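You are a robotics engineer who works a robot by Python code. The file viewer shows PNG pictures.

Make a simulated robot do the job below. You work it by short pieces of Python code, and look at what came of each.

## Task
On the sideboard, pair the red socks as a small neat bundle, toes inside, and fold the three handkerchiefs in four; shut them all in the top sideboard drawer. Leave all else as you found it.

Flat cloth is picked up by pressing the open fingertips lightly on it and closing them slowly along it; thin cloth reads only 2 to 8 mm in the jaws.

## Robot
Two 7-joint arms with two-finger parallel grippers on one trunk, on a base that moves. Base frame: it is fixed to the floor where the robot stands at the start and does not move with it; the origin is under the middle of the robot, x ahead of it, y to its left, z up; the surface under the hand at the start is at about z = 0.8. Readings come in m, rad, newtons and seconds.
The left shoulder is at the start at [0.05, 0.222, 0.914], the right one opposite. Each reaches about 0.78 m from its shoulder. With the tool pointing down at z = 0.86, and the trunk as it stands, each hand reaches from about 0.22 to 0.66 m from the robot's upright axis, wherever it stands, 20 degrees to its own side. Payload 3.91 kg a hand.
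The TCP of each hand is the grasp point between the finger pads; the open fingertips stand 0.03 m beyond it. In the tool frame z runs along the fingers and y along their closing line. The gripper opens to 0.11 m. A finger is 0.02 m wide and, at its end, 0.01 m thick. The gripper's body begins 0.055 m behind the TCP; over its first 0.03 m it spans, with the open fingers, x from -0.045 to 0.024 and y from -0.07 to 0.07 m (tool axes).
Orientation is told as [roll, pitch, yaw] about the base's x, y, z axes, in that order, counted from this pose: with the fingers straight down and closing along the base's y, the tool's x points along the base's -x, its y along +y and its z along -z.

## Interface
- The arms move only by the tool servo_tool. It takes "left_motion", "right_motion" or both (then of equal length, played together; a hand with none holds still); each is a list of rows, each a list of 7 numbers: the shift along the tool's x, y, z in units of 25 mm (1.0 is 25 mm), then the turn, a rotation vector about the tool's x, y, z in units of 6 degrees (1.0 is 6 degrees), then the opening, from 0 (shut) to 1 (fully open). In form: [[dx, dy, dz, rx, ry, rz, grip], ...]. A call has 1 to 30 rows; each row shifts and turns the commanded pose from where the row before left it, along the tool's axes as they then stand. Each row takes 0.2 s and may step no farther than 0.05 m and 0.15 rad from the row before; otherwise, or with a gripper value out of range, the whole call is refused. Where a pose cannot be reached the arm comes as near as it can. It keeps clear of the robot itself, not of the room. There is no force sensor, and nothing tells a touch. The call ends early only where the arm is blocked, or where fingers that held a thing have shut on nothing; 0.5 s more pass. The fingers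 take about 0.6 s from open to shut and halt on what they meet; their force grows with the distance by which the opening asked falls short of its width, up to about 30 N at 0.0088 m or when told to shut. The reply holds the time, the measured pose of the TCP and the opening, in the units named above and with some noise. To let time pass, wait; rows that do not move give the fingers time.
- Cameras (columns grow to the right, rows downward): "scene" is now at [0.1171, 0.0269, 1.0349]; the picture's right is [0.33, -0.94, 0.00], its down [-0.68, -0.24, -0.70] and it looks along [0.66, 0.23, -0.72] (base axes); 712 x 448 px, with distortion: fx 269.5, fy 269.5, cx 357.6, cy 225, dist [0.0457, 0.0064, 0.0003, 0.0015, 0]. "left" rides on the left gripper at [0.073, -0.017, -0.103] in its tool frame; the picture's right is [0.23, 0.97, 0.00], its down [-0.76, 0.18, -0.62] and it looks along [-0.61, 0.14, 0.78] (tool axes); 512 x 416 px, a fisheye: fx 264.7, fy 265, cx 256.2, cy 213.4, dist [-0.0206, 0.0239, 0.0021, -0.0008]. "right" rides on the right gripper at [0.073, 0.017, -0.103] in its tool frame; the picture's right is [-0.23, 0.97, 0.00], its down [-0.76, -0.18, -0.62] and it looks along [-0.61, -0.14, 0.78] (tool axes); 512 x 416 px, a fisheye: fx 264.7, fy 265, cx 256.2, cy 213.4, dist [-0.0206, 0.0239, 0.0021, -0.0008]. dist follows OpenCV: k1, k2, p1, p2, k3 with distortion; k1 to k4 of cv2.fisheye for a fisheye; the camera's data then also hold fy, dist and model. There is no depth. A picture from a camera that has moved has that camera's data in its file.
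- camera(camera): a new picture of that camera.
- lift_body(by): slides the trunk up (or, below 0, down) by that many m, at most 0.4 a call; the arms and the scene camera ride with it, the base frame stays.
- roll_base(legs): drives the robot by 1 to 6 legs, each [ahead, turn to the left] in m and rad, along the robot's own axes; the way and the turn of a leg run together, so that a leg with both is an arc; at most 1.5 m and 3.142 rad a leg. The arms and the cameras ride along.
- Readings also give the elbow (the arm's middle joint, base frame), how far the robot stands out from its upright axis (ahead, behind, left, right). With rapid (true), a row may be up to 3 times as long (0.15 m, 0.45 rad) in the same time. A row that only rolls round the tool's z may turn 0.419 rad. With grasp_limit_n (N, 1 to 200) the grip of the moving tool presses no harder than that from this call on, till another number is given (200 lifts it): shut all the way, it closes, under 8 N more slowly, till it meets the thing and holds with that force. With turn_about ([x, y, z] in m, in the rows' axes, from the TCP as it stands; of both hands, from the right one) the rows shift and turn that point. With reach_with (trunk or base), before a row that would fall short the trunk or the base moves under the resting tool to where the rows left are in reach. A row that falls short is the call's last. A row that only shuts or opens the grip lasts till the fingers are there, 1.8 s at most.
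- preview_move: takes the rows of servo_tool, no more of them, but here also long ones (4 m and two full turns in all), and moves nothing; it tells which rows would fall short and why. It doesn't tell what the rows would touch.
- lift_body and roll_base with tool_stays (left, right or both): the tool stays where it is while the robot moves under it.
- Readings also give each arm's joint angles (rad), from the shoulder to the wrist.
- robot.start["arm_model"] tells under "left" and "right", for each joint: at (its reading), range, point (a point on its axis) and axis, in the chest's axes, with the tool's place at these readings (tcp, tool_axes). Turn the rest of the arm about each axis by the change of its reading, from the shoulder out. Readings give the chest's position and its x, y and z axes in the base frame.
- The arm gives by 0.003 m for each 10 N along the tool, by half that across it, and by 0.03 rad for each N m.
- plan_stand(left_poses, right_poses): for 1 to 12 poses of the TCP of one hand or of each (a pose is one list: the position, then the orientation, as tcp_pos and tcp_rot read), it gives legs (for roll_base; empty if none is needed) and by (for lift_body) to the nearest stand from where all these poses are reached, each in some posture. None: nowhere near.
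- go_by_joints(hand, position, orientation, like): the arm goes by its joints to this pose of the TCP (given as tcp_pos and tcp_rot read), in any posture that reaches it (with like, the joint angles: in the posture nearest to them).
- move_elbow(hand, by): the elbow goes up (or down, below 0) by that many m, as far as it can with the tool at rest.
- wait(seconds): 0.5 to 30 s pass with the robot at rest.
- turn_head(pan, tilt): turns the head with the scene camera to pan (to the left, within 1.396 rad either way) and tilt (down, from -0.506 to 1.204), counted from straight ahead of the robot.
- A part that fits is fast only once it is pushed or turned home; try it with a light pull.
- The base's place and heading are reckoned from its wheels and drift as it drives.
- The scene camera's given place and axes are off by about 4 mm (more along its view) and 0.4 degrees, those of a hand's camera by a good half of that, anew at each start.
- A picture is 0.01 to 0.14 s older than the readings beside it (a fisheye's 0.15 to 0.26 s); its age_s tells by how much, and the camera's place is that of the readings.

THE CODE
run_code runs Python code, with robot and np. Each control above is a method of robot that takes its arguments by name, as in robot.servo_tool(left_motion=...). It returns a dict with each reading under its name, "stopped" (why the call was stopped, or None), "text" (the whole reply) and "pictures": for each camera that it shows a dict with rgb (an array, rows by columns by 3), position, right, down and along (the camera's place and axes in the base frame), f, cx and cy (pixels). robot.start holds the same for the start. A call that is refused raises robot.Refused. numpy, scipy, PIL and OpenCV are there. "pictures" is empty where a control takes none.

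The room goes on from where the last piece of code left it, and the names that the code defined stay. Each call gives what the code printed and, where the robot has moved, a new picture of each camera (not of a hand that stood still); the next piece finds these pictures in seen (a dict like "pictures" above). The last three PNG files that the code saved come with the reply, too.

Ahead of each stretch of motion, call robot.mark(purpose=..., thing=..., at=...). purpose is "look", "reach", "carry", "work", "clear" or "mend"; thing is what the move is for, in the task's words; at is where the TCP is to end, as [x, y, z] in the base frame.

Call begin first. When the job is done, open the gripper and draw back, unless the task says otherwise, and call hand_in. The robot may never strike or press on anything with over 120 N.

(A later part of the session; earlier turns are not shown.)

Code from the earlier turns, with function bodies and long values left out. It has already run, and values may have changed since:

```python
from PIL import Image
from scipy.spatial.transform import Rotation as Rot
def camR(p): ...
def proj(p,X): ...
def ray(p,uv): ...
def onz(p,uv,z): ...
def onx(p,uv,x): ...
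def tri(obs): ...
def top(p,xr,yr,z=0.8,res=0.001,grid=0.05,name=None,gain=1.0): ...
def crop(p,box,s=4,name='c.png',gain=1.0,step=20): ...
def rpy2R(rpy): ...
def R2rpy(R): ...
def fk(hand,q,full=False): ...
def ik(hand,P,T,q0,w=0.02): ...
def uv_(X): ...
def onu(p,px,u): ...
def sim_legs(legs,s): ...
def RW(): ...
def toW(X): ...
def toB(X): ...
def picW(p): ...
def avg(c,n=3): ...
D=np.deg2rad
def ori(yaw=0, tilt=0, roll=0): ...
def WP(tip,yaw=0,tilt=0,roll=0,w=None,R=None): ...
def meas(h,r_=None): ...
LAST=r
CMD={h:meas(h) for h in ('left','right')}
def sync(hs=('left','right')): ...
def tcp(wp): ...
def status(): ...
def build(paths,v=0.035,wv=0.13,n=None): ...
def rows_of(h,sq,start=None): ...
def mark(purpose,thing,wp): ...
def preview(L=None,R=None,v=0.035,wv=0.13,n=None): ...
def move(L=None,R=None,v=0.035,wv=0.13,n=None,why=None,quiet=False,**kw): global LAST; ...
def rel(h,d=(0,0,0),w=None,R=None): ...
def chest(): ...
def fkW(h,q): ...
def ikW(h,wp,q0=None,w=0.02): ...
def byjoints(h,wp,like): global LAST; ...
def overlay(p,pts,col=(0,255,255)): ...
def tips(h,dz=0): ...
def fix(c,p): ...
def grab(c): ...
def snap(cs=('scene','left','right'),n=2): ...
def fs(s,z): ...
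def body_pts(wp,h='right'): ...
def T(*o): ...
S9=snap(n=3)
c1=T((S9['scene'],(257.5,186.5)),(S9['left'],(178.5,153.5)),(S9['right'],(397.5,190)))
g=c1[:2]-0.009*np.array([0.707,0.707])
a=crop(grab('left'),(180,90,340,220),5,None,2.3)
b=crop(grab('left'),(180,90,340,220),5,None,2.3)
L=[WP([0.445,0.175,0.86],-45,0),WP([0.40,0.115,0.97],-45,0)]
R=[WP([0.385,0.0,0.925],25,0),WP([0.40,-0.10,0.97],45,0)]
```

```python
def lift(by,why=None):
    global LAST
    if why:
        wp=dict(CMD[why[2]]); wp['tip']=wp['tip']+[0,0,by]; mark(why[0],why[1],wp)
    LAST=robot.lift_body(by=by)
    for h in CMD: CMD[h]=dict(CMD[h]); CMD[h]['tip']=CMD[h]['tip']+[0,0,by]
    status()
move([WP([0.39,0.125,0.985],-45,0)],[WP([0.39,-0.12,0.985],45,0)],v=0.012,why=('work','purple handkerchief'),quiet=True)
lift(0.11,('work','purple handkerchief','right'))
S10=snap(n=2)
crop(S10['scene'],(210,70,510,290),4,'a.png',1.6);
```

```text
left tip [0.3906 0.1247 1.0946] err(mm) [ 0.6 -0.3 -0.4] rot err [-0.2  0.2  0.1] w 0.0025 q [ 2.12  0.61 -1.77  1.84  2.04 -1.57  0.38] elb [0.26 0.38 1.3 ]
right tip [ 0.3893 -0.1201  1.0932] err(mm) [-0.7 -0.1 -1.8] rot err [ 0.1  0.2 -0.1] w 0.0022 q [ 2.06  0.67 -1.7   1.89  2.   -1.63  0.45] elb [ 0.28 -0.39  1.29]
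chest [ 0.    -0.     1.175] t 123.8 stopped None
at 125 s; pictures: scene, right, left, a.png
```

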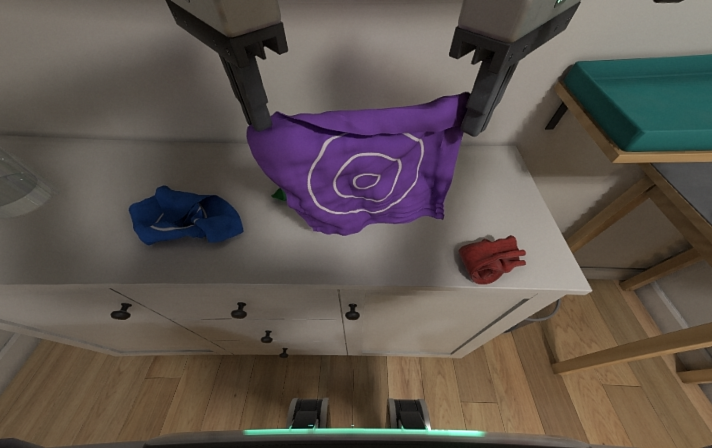

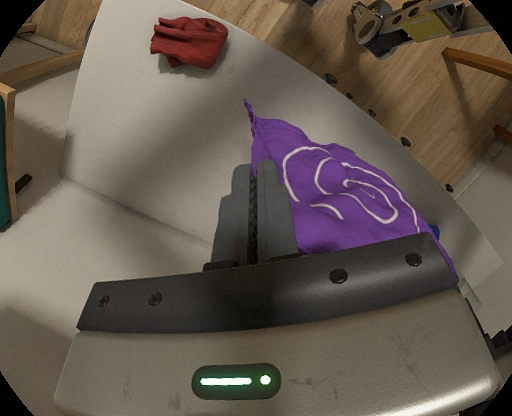

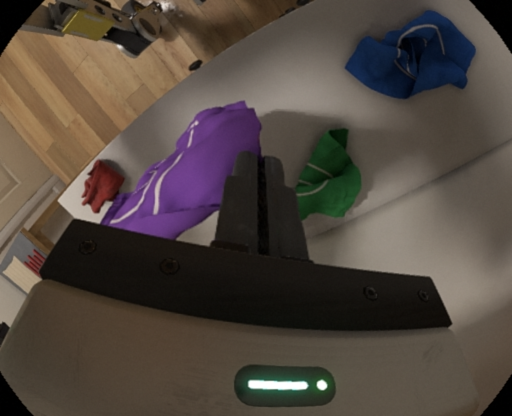

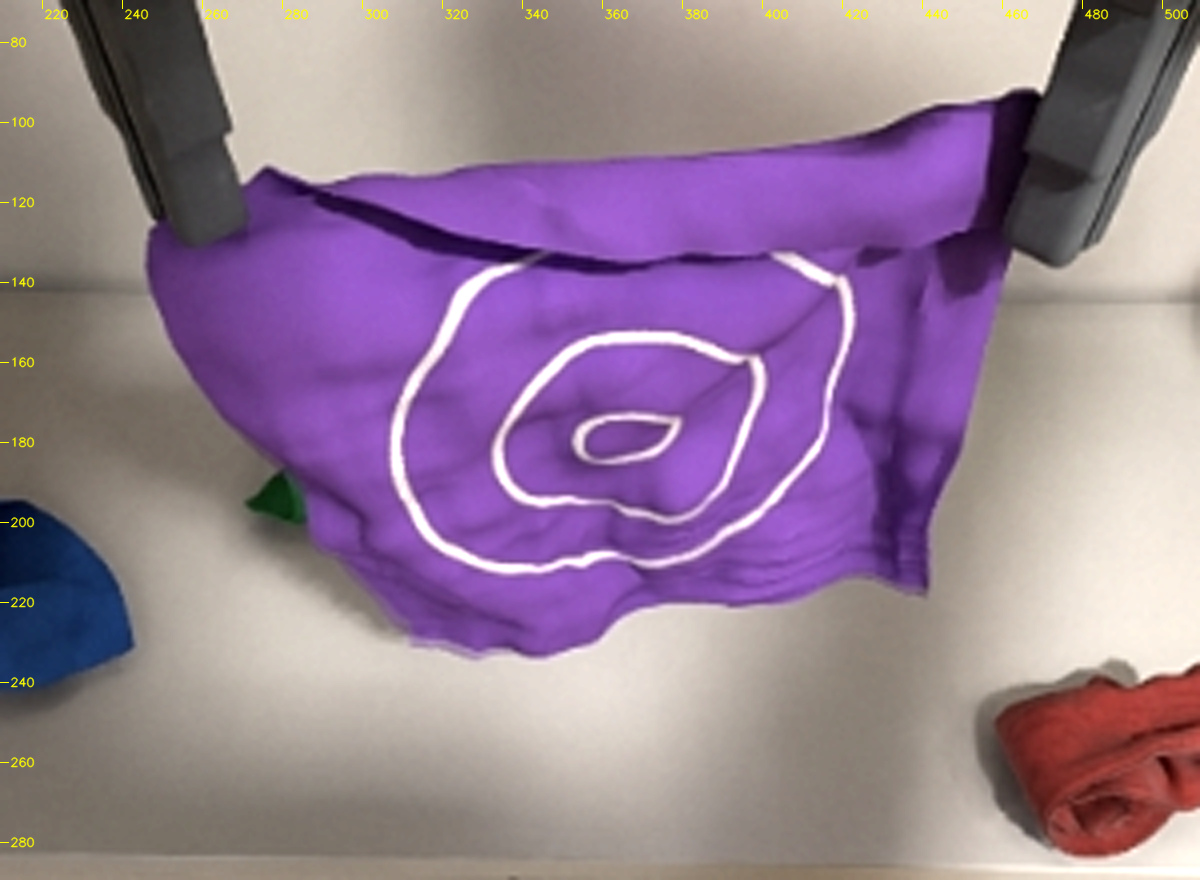

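```python
br=T((S10['scene'],(441.5,218)),(S10['right'],(246,99)))
bl=T((S10['scene'],(311,229)),(S10['left'],(245,101)))
T((S10['scene'],(365,179)),(S10['right'],(348,183)))
a=crop(S10['left'],(80,85,300,245),4.5,None,1.8); b=crop(S10['right'],(235,85,470,270),4.2128,None,1.6)
Image.fromarray(np.vstack([a,b[:,:990]])).save('a.png')
```

```text
[ 0.3915 -0.1318  0.9216] [0.0003 0.0003]
[0.3993 0.099  0.8668] [0.003 0.003]
[ 0.3926 -0.0043  1.0037] [0.0042 0.0042]
at 125 s; pictures: a.png
```

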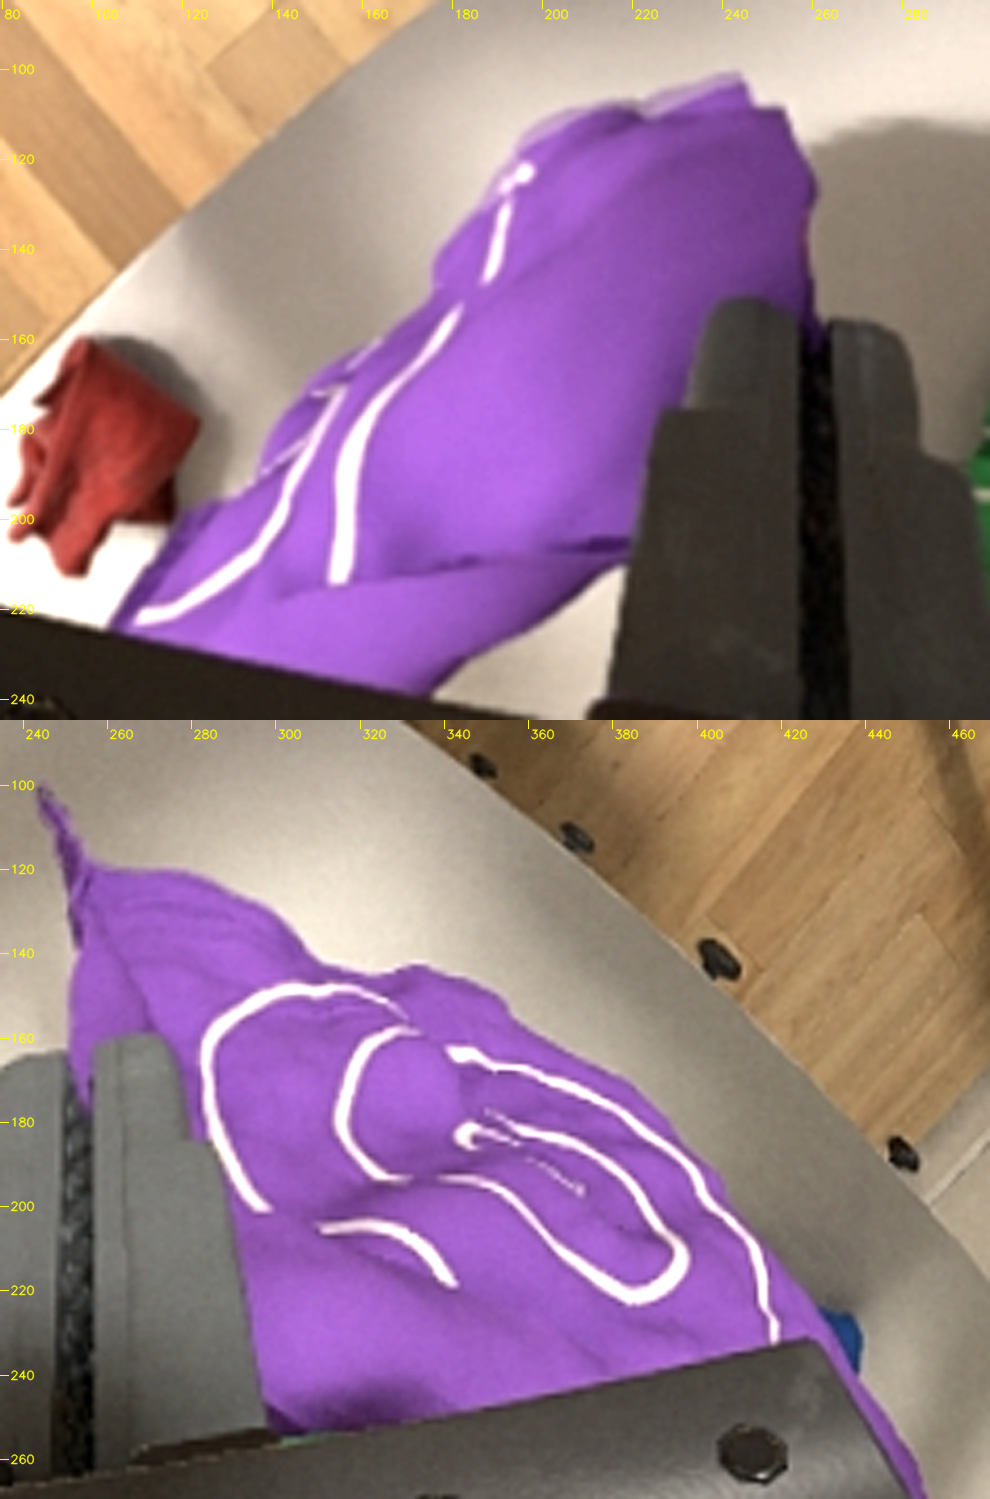

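```python
L=[WP([0.33,0.10,1.075],-70,10),WP([0.285,0.09,1.02],-85,18),WP([0.285,0.088,0.965],-85,18)]
R=[WP([0.33,-0.135,1.05],45,-8),WP([0.278,-0.14,0.985],45,-15),WP([0.278,-0.142,0.925],45,-15)]
preview(L,R,v=0.02)
move(L,R,v=0.02,why=('work','purple handkerchief'))
```

```text
13 rows: every row is in reach
left tip [0.2852 0.0871 0.9655] err(mm) [ 0.2 -0.9  0.5] rot err [0.2 0.2 0.3] w 0.0023 q [ 1.8   0.84 -1.82  2.42  1.61 -1.1   0.05] elb [0.25 0.44 1.22]
right tip [ 0.2768 -0.143   0.9241] err(mm) [-1.2 -1.  -0.9] rot err [ 0.4 -0.  -0.1] w 0.0022 q [ 1.79  0.64 -1.95  2.25  1.74 -1.45  0.77] elb [ 0.3  -0.38  1.22]
chest [-0.    -0.     1.176] t 128.8 stopped None
at 129 s; pictures: scene, right, left
```

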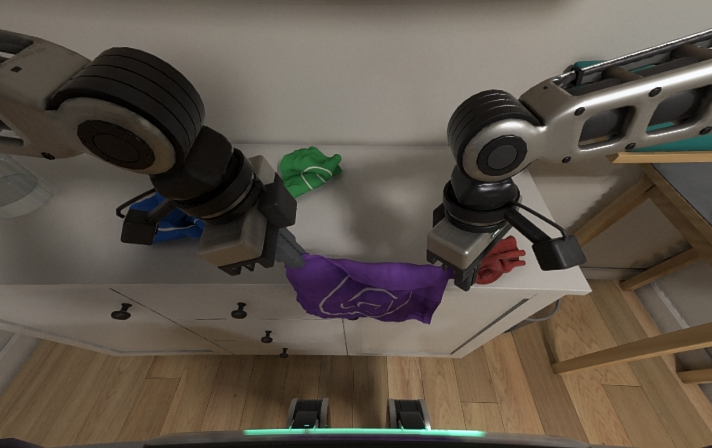

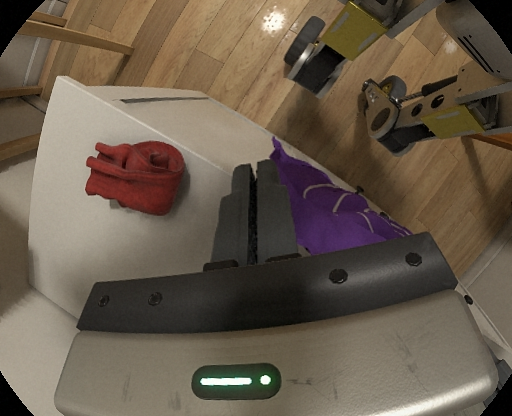

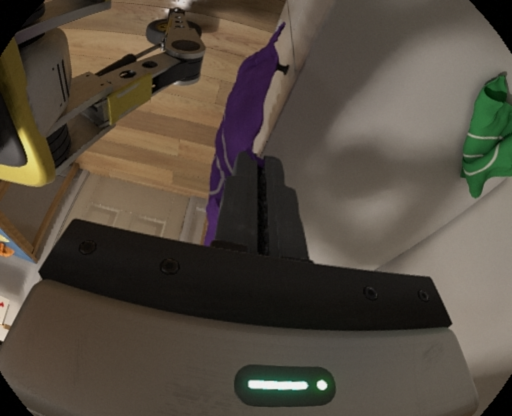

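```python
L=[WP([0.37,0.088,0.925],-85,18),WP([0.485,0.088,0.905],-85,18)]
R=[WP([0.363,-0.142,0.893],45,-15),WP([0.478,-0.142,0.875],45,-12)]
move(L,R,v=0.018,why=('work','purple handkerchief'))
S11=snap(n=1)
top(S11['scene'],(0.28,0.60),(-0.22,0.18),res=0.0004,name='t0.png',gain=1.5);
```

```text
left tip [0.4856 0.0871 0.9055] err(mm) [ 0.6 -0.9  0.5] rot err [-0.3 -0.   0.2] w 0.0023 q [ 1.6   0.58 -1.81  1.57  1.77 -1.08 -0.58] elb [0.3  0.37 1.18]
right tip [ 0.4777 -0.1411  0.8736] err(mm) [-0.3  0.9 -1.4] rot err [ 0.1 -0.1  0.1] w 0.0022 q [ 1.62  0.42 -1.95  1.39  1.72 -1.44  0.16] elb [ 0.34 -0.32  1.18]
chest [0.    0.    1.175] t 132.1 stopped None
at 132 s; pictures: scene, right, left, t0.png
```

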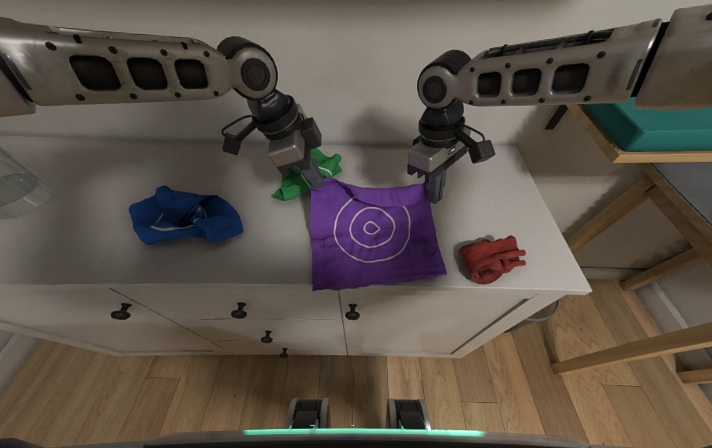

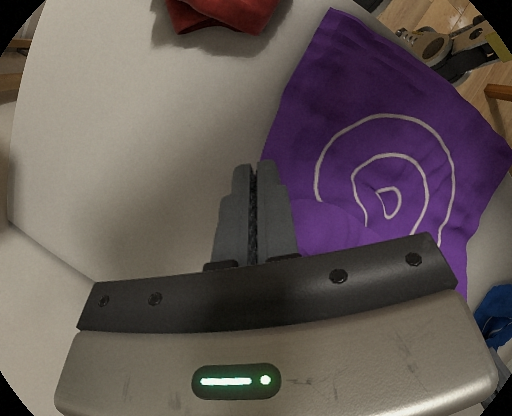

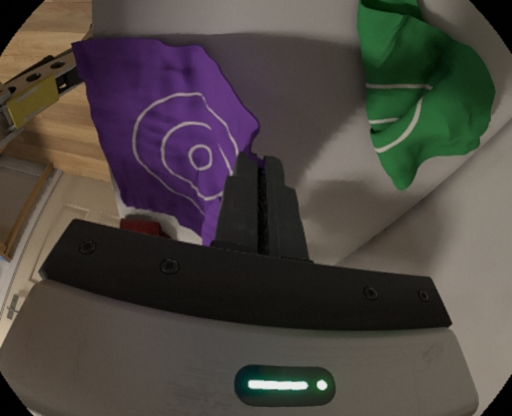

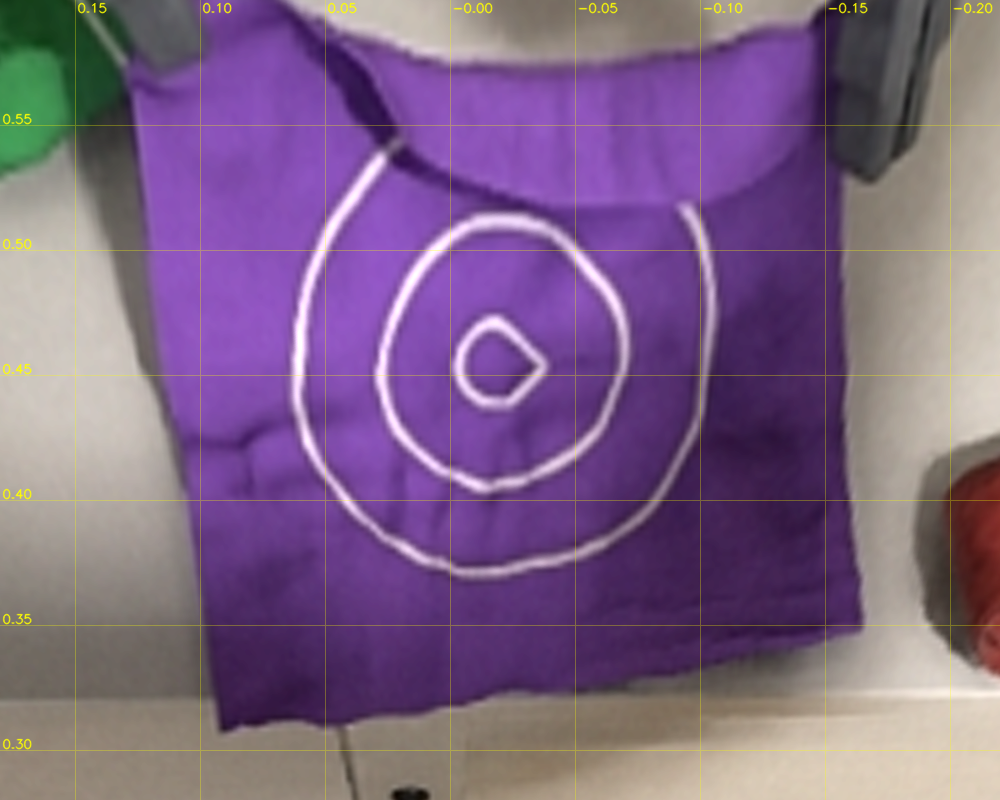

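```python
def lean(yaw,a,d):
    ax=np.array([np.sin(D(d)),-np.cos(D(d)),0])
    return Rot.from_rotvec(ax*D(a)).as_matrix()@ori(yaw)
assert np.allclose(lean(-85,18,-85),ori(-85,18),atol=1e-6)
move([WP([0.53,0.090,0.900],-85,18)],[WP([0.492,-0.140,0.872],45,-12)],v=0.012,why=('work','purple handkerchief'))
S11=snap(n=1)
a=top(S11['scene'],(0.30,0.52),(-0.22,0.18),res=0.0004,gain=1.5,grid=0.02)
b=top(S11['right'],(0.30,0.52),(-0.22,-0.02),res=0.0004,gain=1.5,grid=0.02); c=top(S11['left'],(0.30,0.52),(-0.02,0.18),res=0.0004,gain=1.8,grid=0.02)
Image.fromarray(np.vstack([a[:,:1000],np.hstack([c,b])[:,:1000]])).save('t0.png')
```

```text
left tip [0.5308 0.0895 0.901 ] err(mm) [ 0.8 -0.5  1. ] rot err [-0.3 -0.   0.2] w 0.0023 q [ 1.55  0.48 -1.76  1.31  1.82 -1.13 -0.74] elb [0.31 0.35 1.17]
right tip [ 0.4917 -0.1397  0.8707] err(mm) [-0.3  0.3 -1.3] rot err [-0.  -0.1  0.2] w 0.0022 q [ 1.61  0.39 -1.94  1.3   1.72 -1.44  0.11] elb [ 0.34 -0.31  1.18]
chest [ 0.    -0.     1.175] t 133.5 stopped None
at 134 s; pictures: scene, right, left, t0.png
```

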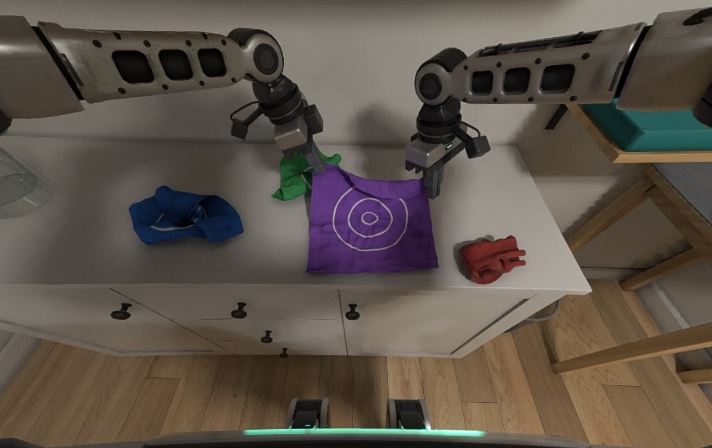

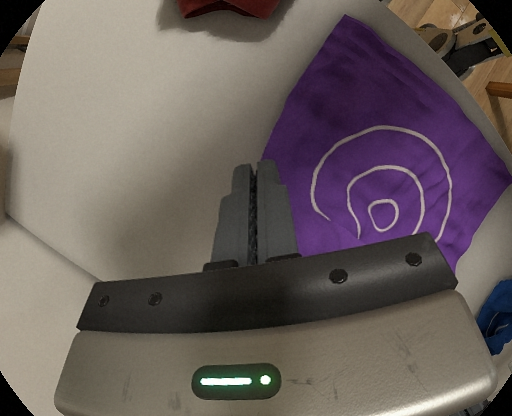

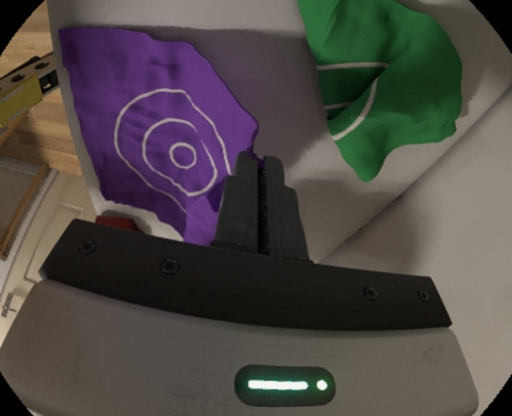

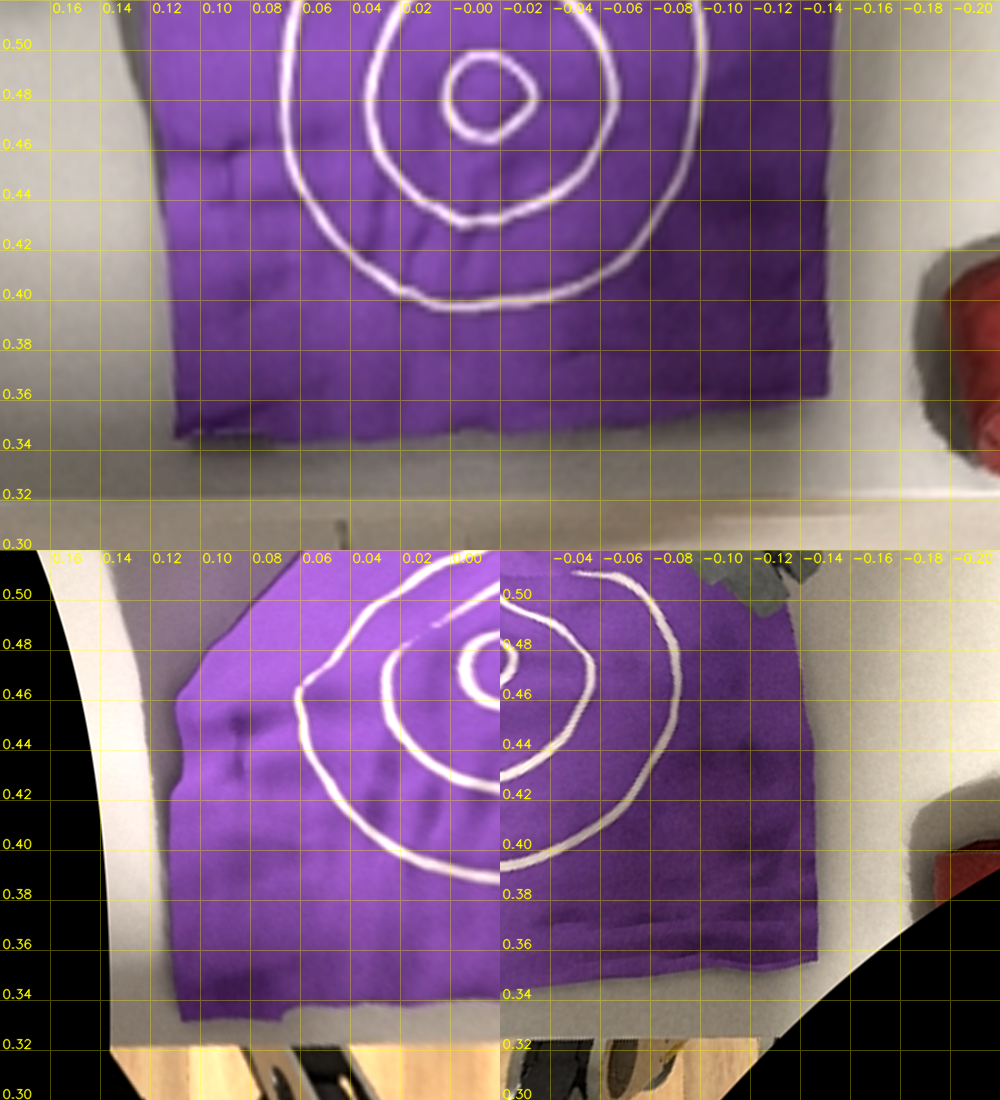

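```python
L=[WP([0.48,0.093,0.893],R=lean(-92,20,-75)),WP([0.42,0.094,0.868],R=lean(-103,24,-60)),WP([0.364,0.093,0.825],R=lean(-115,28,-45))]
R=[WP([0.465,-0.141,0.872],45,-16),WP([0.42,-0.143,0.855],45,-24),WP([0.366,-0.146,0.823],45,-30)]
preview(L,R,v=0.015)
move(L,R,v=0.015,why=('work','purple handkerchief'))
S12=snap(n=1)
top(S12['scene'],(0.30,0.54),(-0.22,0.18),res=0.0004,gain=1.5,grid=0.02,name='t0.png');
```

```text
14 rows: every row is in reach
left tip [0.3646 0.0922 0.8257] err(mm) [ 0.6 -0.8  0.7] rot err [-0.3  0.2  0.2] w 0.0023 q [ 1.4   0.81 -2.01  2.22  0.7  -0.86 -0.29] elb [0.25 0.43 1.13]
right tip [ 0.3651 -0.1453  0.8219] err(mm) [-0.9  0.7 -1.1] rot err [-0.1  0.1  0. ] w 0.0022 q [ 1.53  0.34 -2.08  1.54  1.77 -1.53  0.39] elb [ 0.34 -0.3   1.16]
chest [ 0.    -0.     1.176] t 136.9 stopped None
at 137 s; pictures: scene, right, left, t0.png
```

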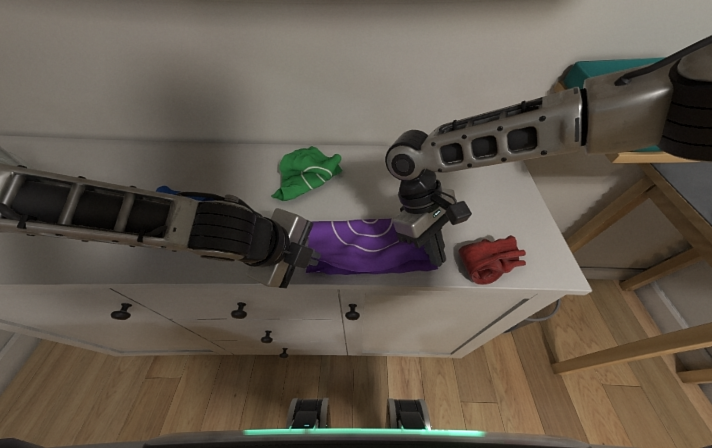

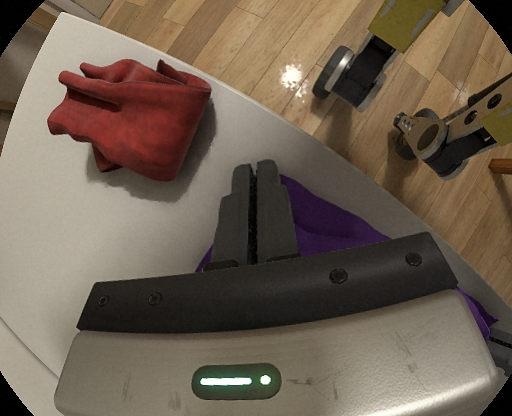

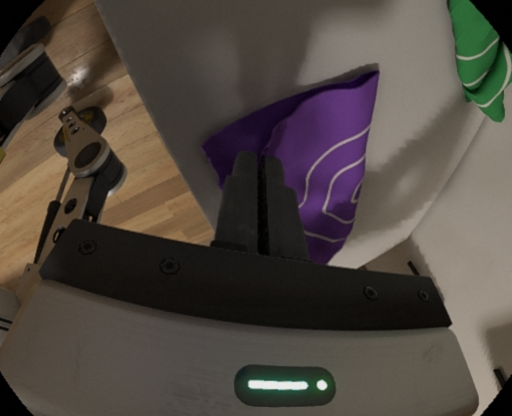

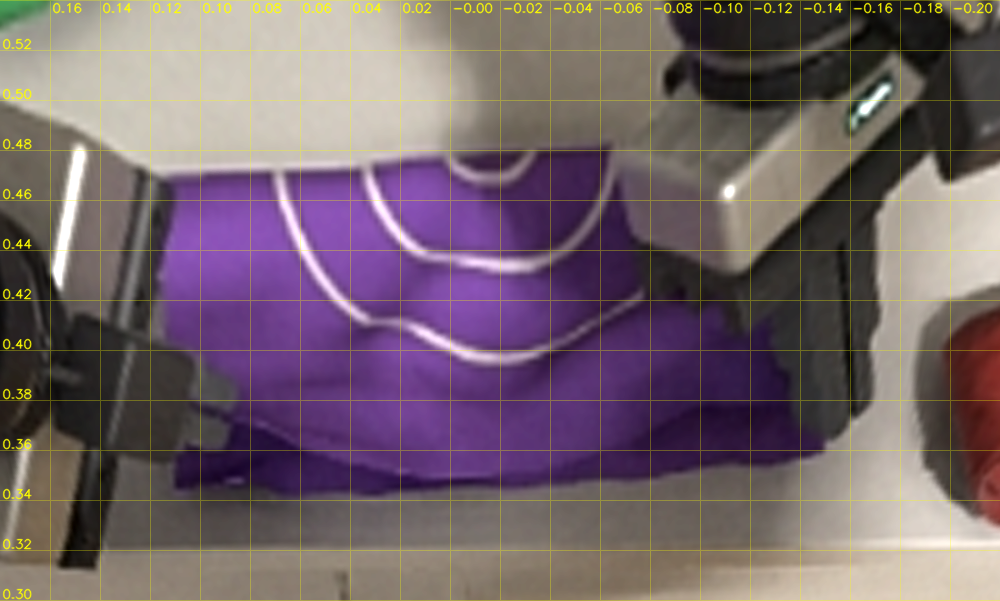

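```python
move([rel('left',(-0.007,0.001,-0.011))],[rel('right',(-0.006,-0.001,-0.012))],v=0.007,why=('work','purple handkerchief'),quiet=True)
move([rel('left',(-0.002,0.002,0.007),w=0.03),rel('left',(-0.003,0.003,0.008),w=0.035),WP([0.355,0.115,0.86],R=lean(-105,20,-55),w=0.04)],
     [rel('right',(0,0,0.001),w=0.03),rel('right',(0,0,0.002),w=0.035),WP([0.365,-0.145,0.865],40,-20,w=0.04)],n=[3,1,3],why=('clear','purple handkerchief'))
S13=snap(n=1)
top(S13['scene'],(0.30,0.54),(-0.22,0.18),res=0.0004,gain=1.5,grid=0.02,name='t0.png');
```

```text
left tip [0.3554 0.1144 0.861 ] err(mm) [ 0.4 -0.6  1. ] rot err [0.1 0.1 0.2] w 0.0383 q [ 1.54  0.86 -1.97  2.24  1.1  -0.95 -0.34] elb [0.25 0.44 1.16]
right tip [ 0.3644 -0.1444  0.8644] err(mm) [-0.6  0.6 -0.6] rot err [ 0.2 -0.2 -0. ] w 0.041 q [ 1.65  0.5  -2.02  1.78  1.74 -1.44  0.53] elb [ 0.33 -0.34  1.19]
chest [-0.    -0.     1.176] t 139.8 stopped None
at 140 s; pictures: scene, right, left, t0.png
```

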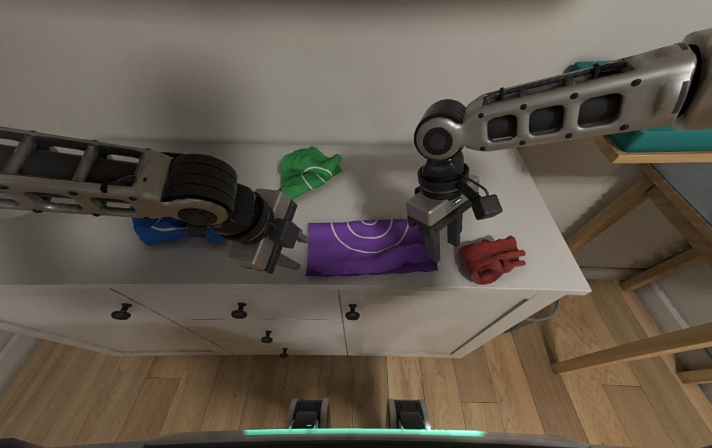

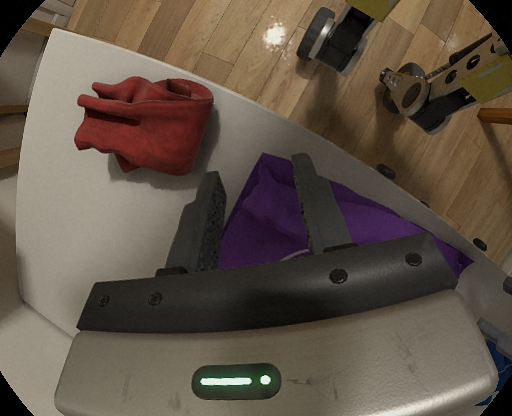

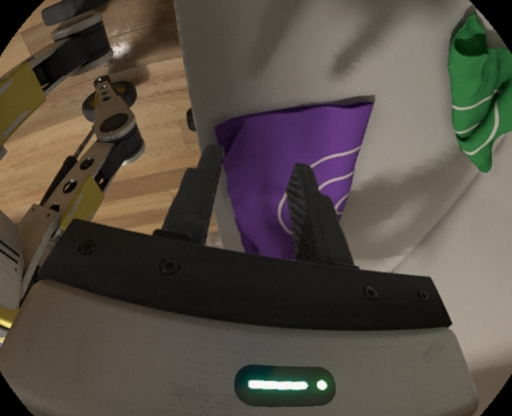

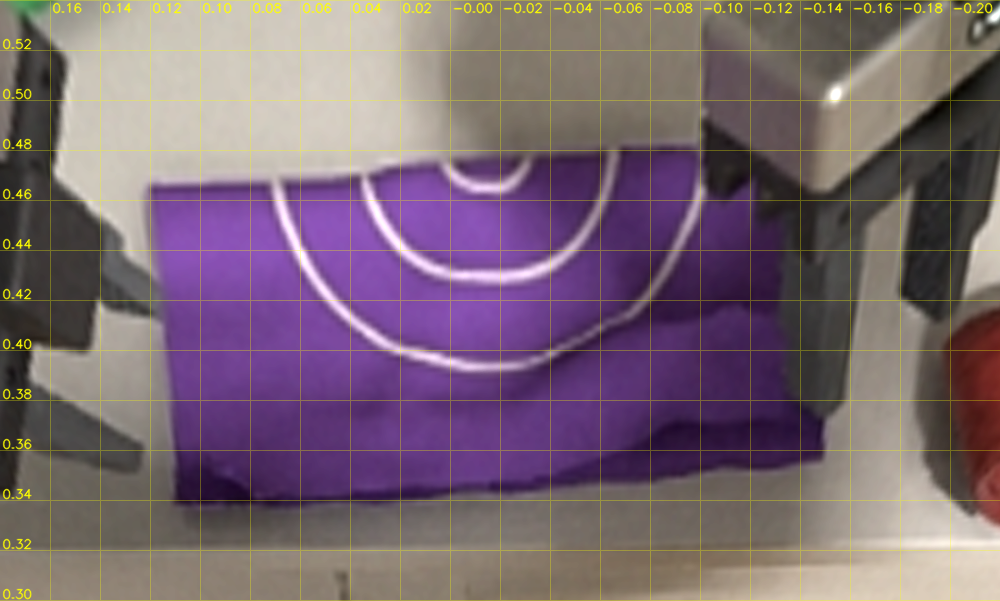

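```python
S13=snap(n=3)
a=crop(S13['left'],(200,85,390,270),4,None,2.3); b=crop(S13['right'],(205,135,395,275),4,None,2.3)
b=np.vstack([b,np.zeros((a.shape[0]-b.shape[0],b.shape[1],3),np.uint8)])
Image.fromarray(np.hstack([a,b])).save('a.png')
crop(S13['scene'],(295,205,450,285),8,'b.png',1.8);
```

```text
at 140 s; pictures: a.png, b.png
```

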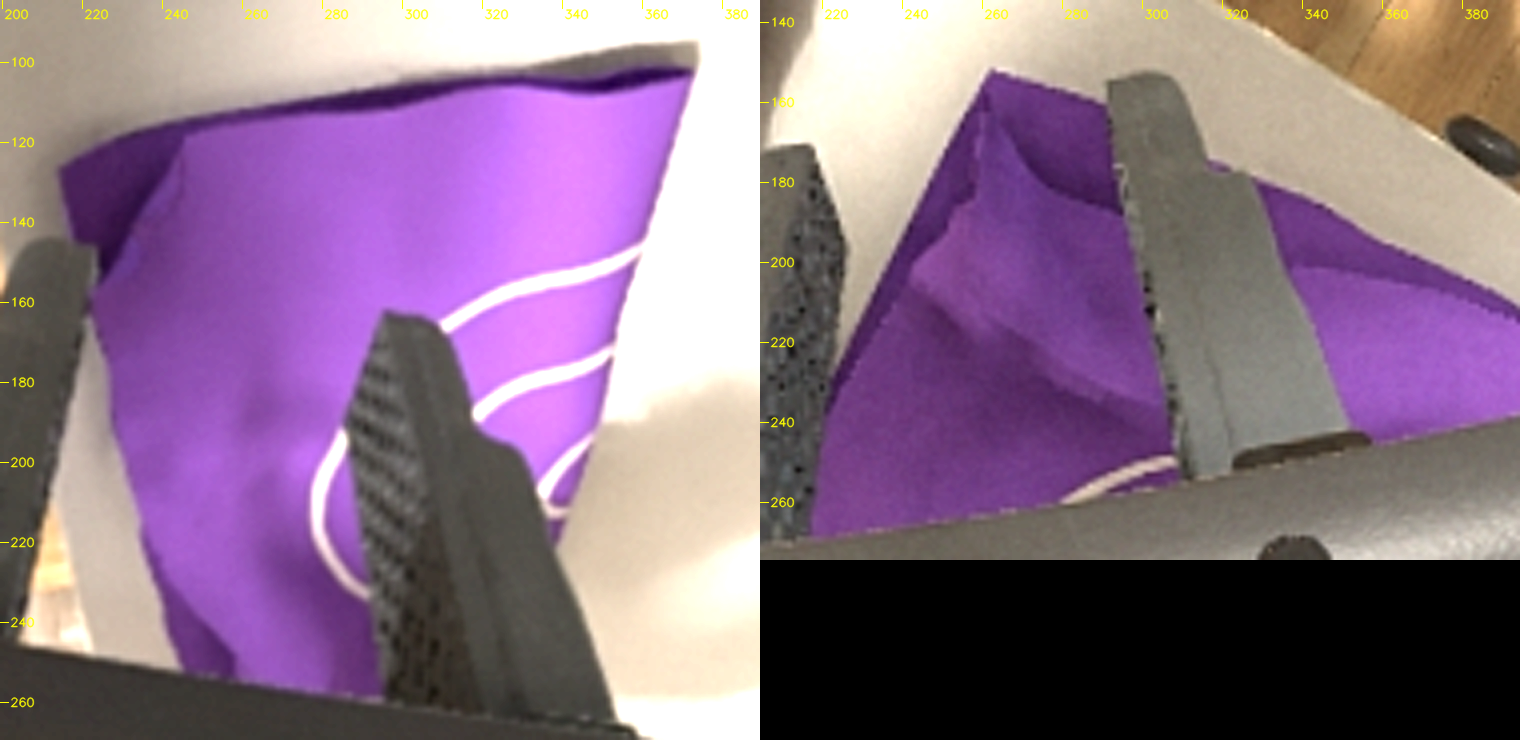

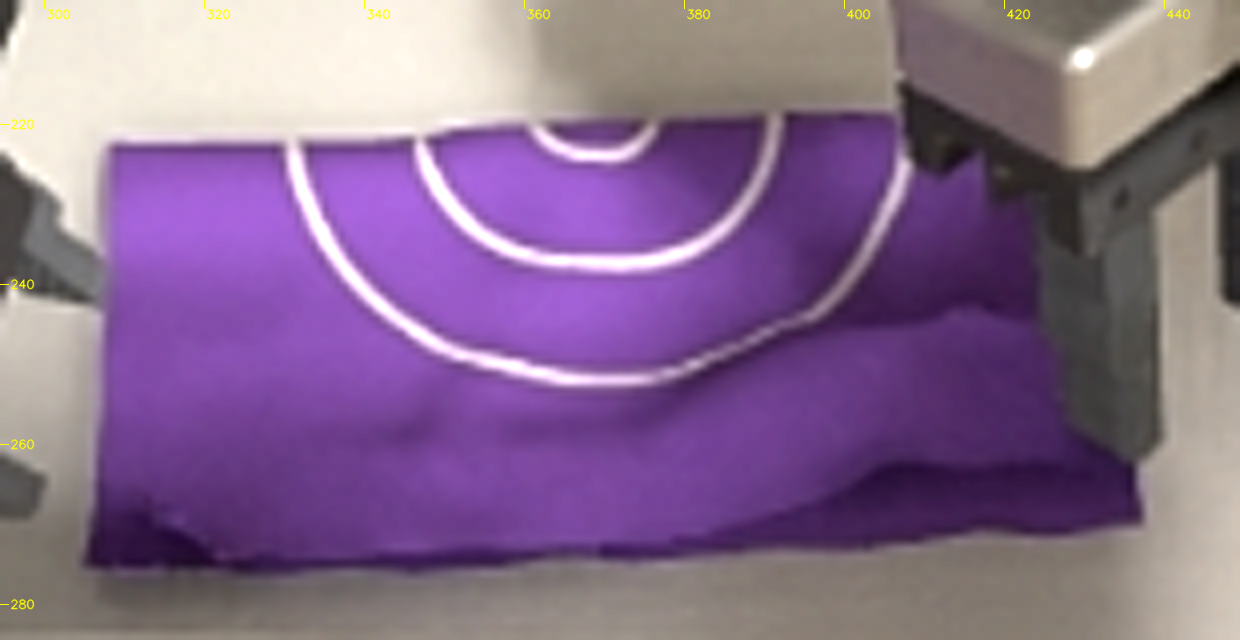

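```python
L=[WP([0.385,0.04,0.875],-50,8,w=0.045),WP([0.403,-0.0155,0.84],4,0,w=0.045)]
R=[WP([0.39,-0.20,0.91],50,0,w=0.04),WP([0.41,-0.23,0.92],60,10,w=0.04)]
move(L,R,v=0.035,why=('reach','middle of the purple handkerchief','left'))
S14=snap(n=2)
a=top(S14['left'],(0.31,0.51),(-0.18,0.14),res=0.0003,gain=2.0,grid=0.02); b=top(S14['right'],(0.31,0.51),(-0.18,0.14),res=0.0003,gain=1.8,grid=0.02)
Image.fromarray(np.vstack([a,b])).save('t0.png')
```

```text
left tip [ 0.404  -0.0165  0.8405] err(mm) [ 1.  -1.   0.5] rot err [0.2 0.  0.3] w 0.0445 q [ 1.4   0.16 -1.74  1.55  1.4  -1.38  1.47] elb [0.34 0.26 1.12]
right tip [ 0.4102 -0.2296  0.9189] err(mm) [ 0.2  0.4 -1.1] rot err [ 0.2 -0.3  0.2] w 0.041 q [ 1.77  1.12 -1.94  2.04  1.58 -1.18 -0.13] elb [ 0.21 -0.48  1.2 ]
chest [0.    0.    1.176] t 143.5 stopped None
at 143 s; pictures: scene, right, left, t0.png
```

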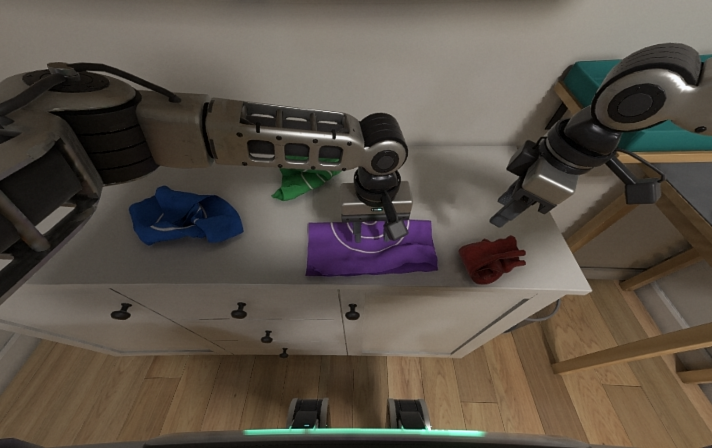

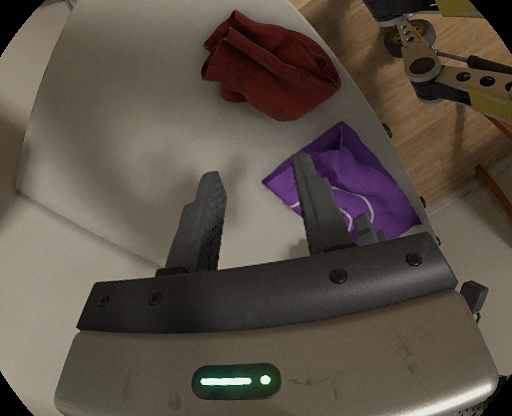

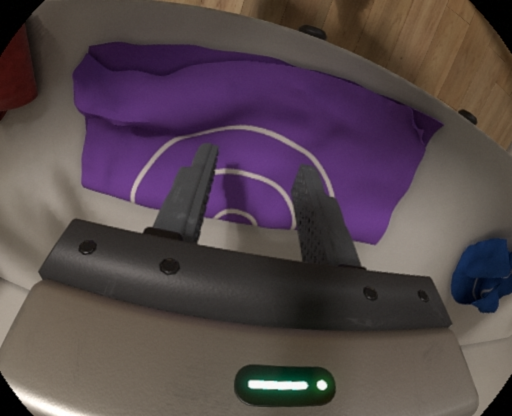

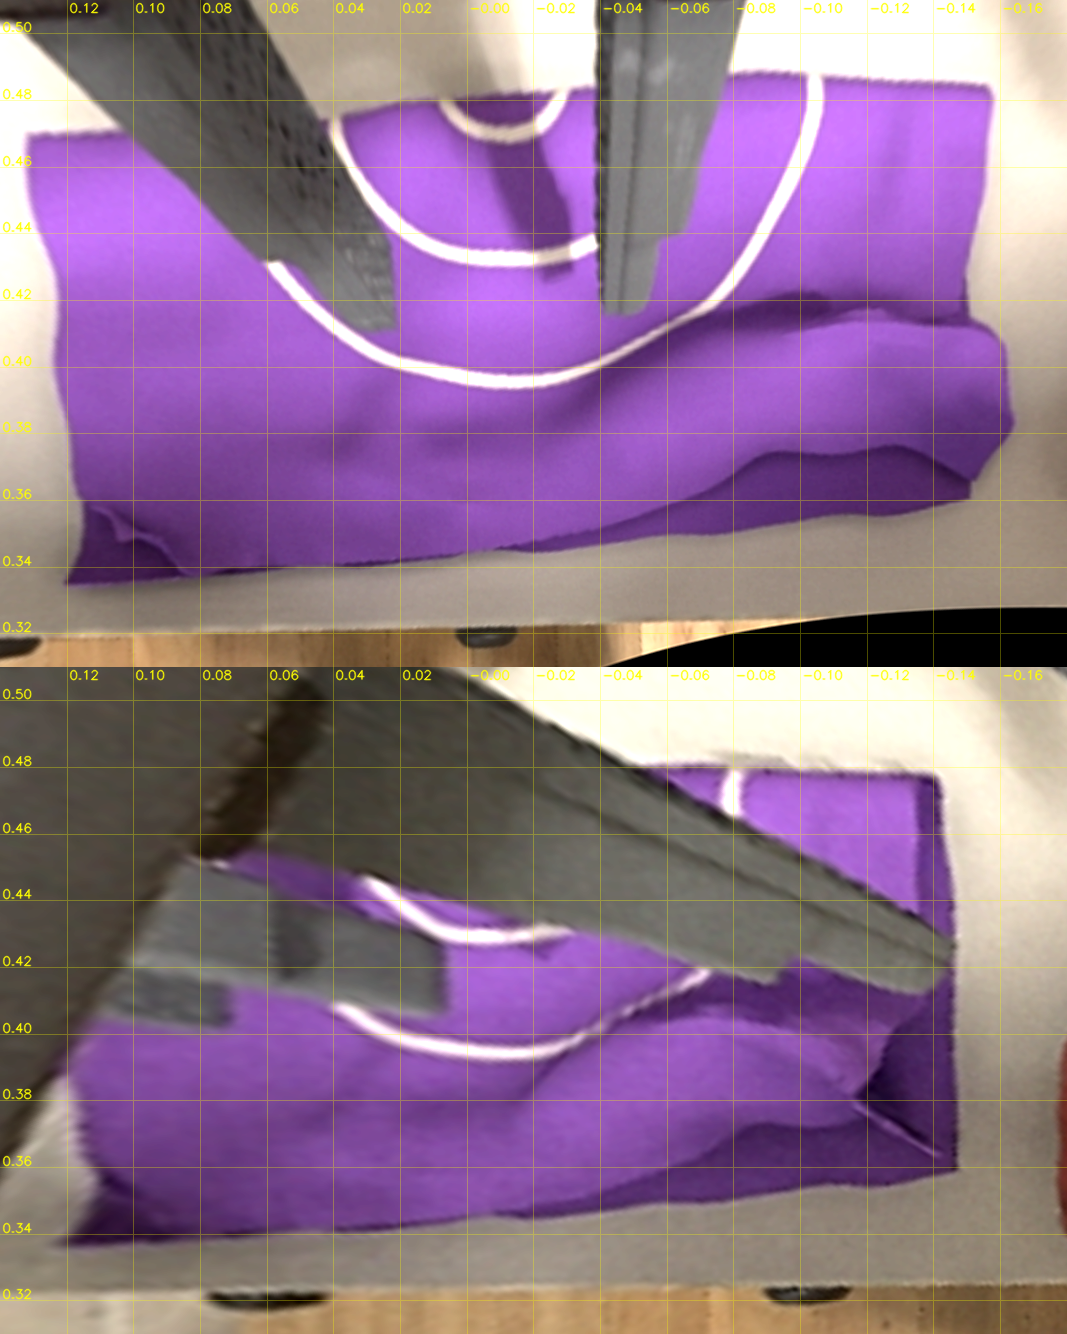

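```python
move(L=[WP([0.399,-0.0155,0.808],4,0),WP([0.399,-0.0155,0.7998],4,0)],v=[0.015,0.005],why=('reach','middle of the purple handkerchief'))
move(L=[rel('left',(0,0,0.0004),w=0.0),None],n=[6,1])
a=grab('left')
move(L=[rel('left',(0,0,0.035))],v=0.012,why=('work','purple handkerchief'),quiet=True)
b=grab('left')
Image.fromarray(np.vstack([crop(a,(60,20,460,260),2.6,None,2.2),crop(b,(60,20,460,260),2.6,None,2.2)])).save('a.png')
```

```text
left tip [ 0.3997 -0.0168  0.8021] err(mm) [ 0.7 -1.3  2.3] rot err [ 0.1 -0.1  0. ] w 0.0445 q [ 1.32  0.14 -1.78  1.5   1.33 -1.32  1.47] elb [0.33 0.25 1.1 ]
right tip [ 0.4097 -0.2294  0.9191] err(mm) [-0.3  0.6 -0.9] rot err [ 0.1 -0.2  0.2] w 0.041 q [ 1.77  1.12 -1.94  2.04  1.58 -1.18 -0.12] elb [ 0.21 -0.48  1.2 ]
chest [-0.     0.     1.176] t 144.7 stopped None
left tip [ 0.3999 -0.0167  0.8022] err(mm) [ 0.9 -1.2  2. ] rot err [-0.2 -0.   0. ] w 0.0041 q [ 1.32  0.15 -1.78  1.51  1.34 -1.32  1.46] elb [0.33 0.25 1.1 ]
right tip [ 0.4095 -0.2295  0.9193] err(mm) [-0.5  0.5 -0.7] rot err [ 0.1 -0.2  0.2] w 0.041 q [ 1.77  1.12 -1.94  2.04  1.58 -1.18 -0.12] elb [ 0.21 -0.48  1.2 ]
chest [-0.    -0.     1.176] t 147.3 stopped None
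at 148 s; pictures: scene, left, a.png
```

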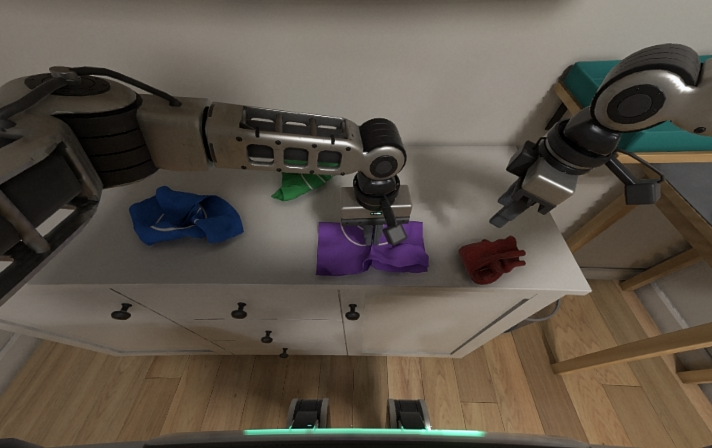

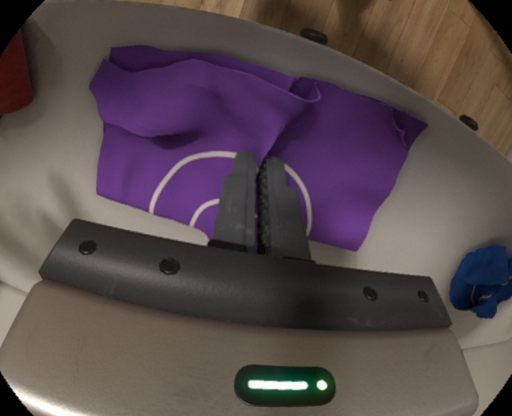

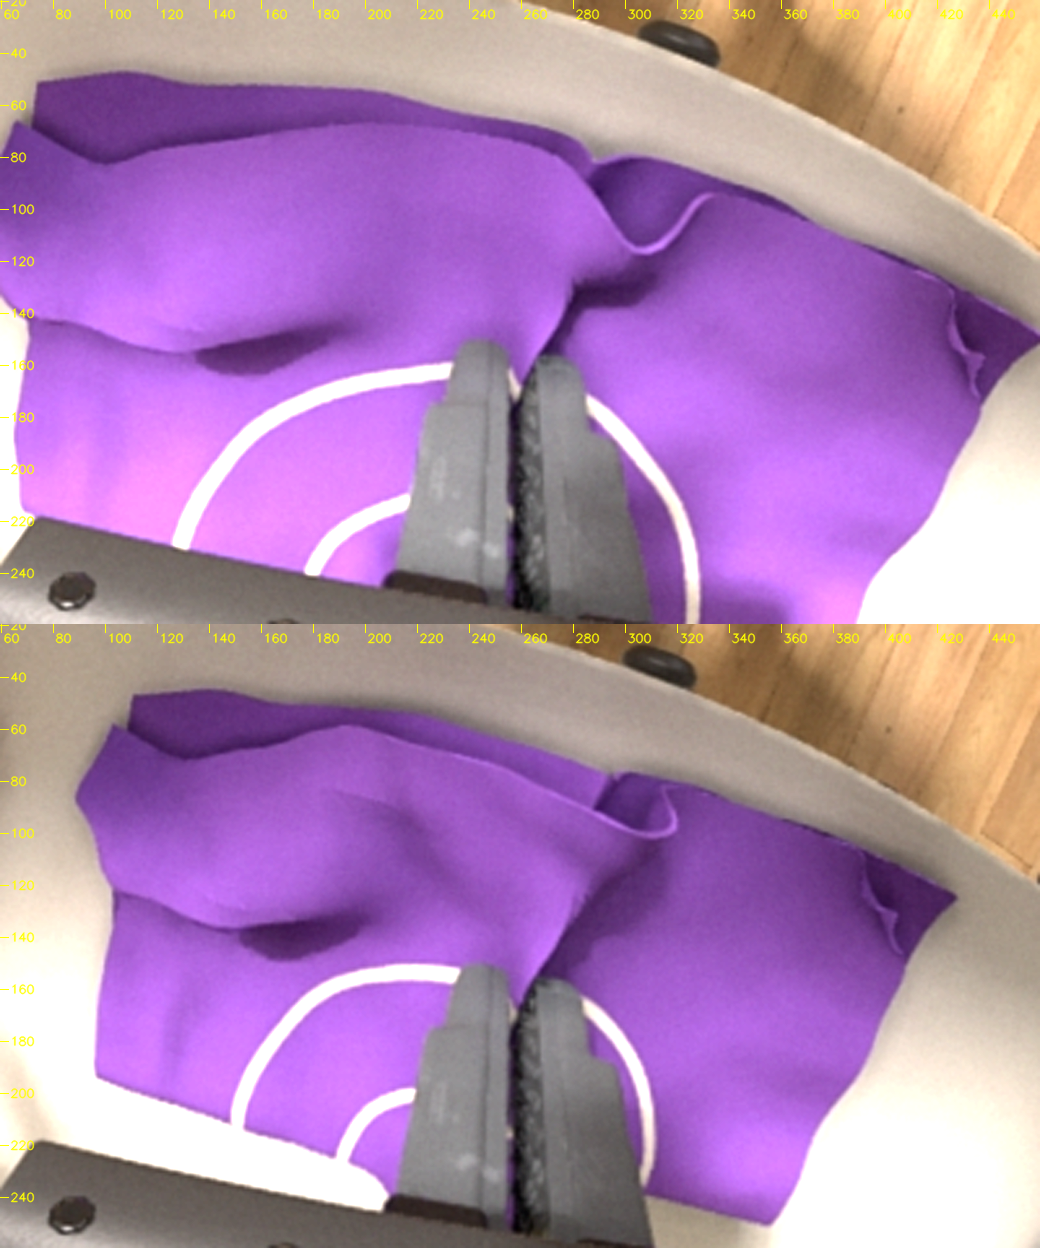

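```python
move(L=[WP([0.399,-0.0155,0.925],4,0)],v=0.015,why=('work','purple handkerchief'))
S15=snap(n=1)
Image.fromarray(np.hstack([crop(S15['scene'],(310,170,440,290),5,None,1.8),crop(S15['left'],(170,60,370,260),3,None,2.0)])).save('a.png')
crop(S15['right'],(250,100,480,290),4,'b.png',1.8);
```

```text
left tip [ 0.3996 -0.0155  0.926 ] err(mm) [ 0.6 -0.   1. ] rot err [-0.2  0.1  0. ] w 0.004 q [ 1.54  0.19 -1.63  1.64  1.53 -1.51  1.5 ] elb [0.34 0.27 1.16]
right tip [ 0.4094 -0.2293  0.9193] err(mm) [-0.6  0.7 -0.7] rot err [ 0.  -0.1  0.2] w 0.041 q [ 1.79  1.11 -1.97  2.04  1.58 -1.17 -0.12] elb [ 0.21 -0.48  1.2 ]
chest [-0.     0.     1.176] t 150.2 stopped None
at 151 s; pictures: scene, left, a.png, b.png
```

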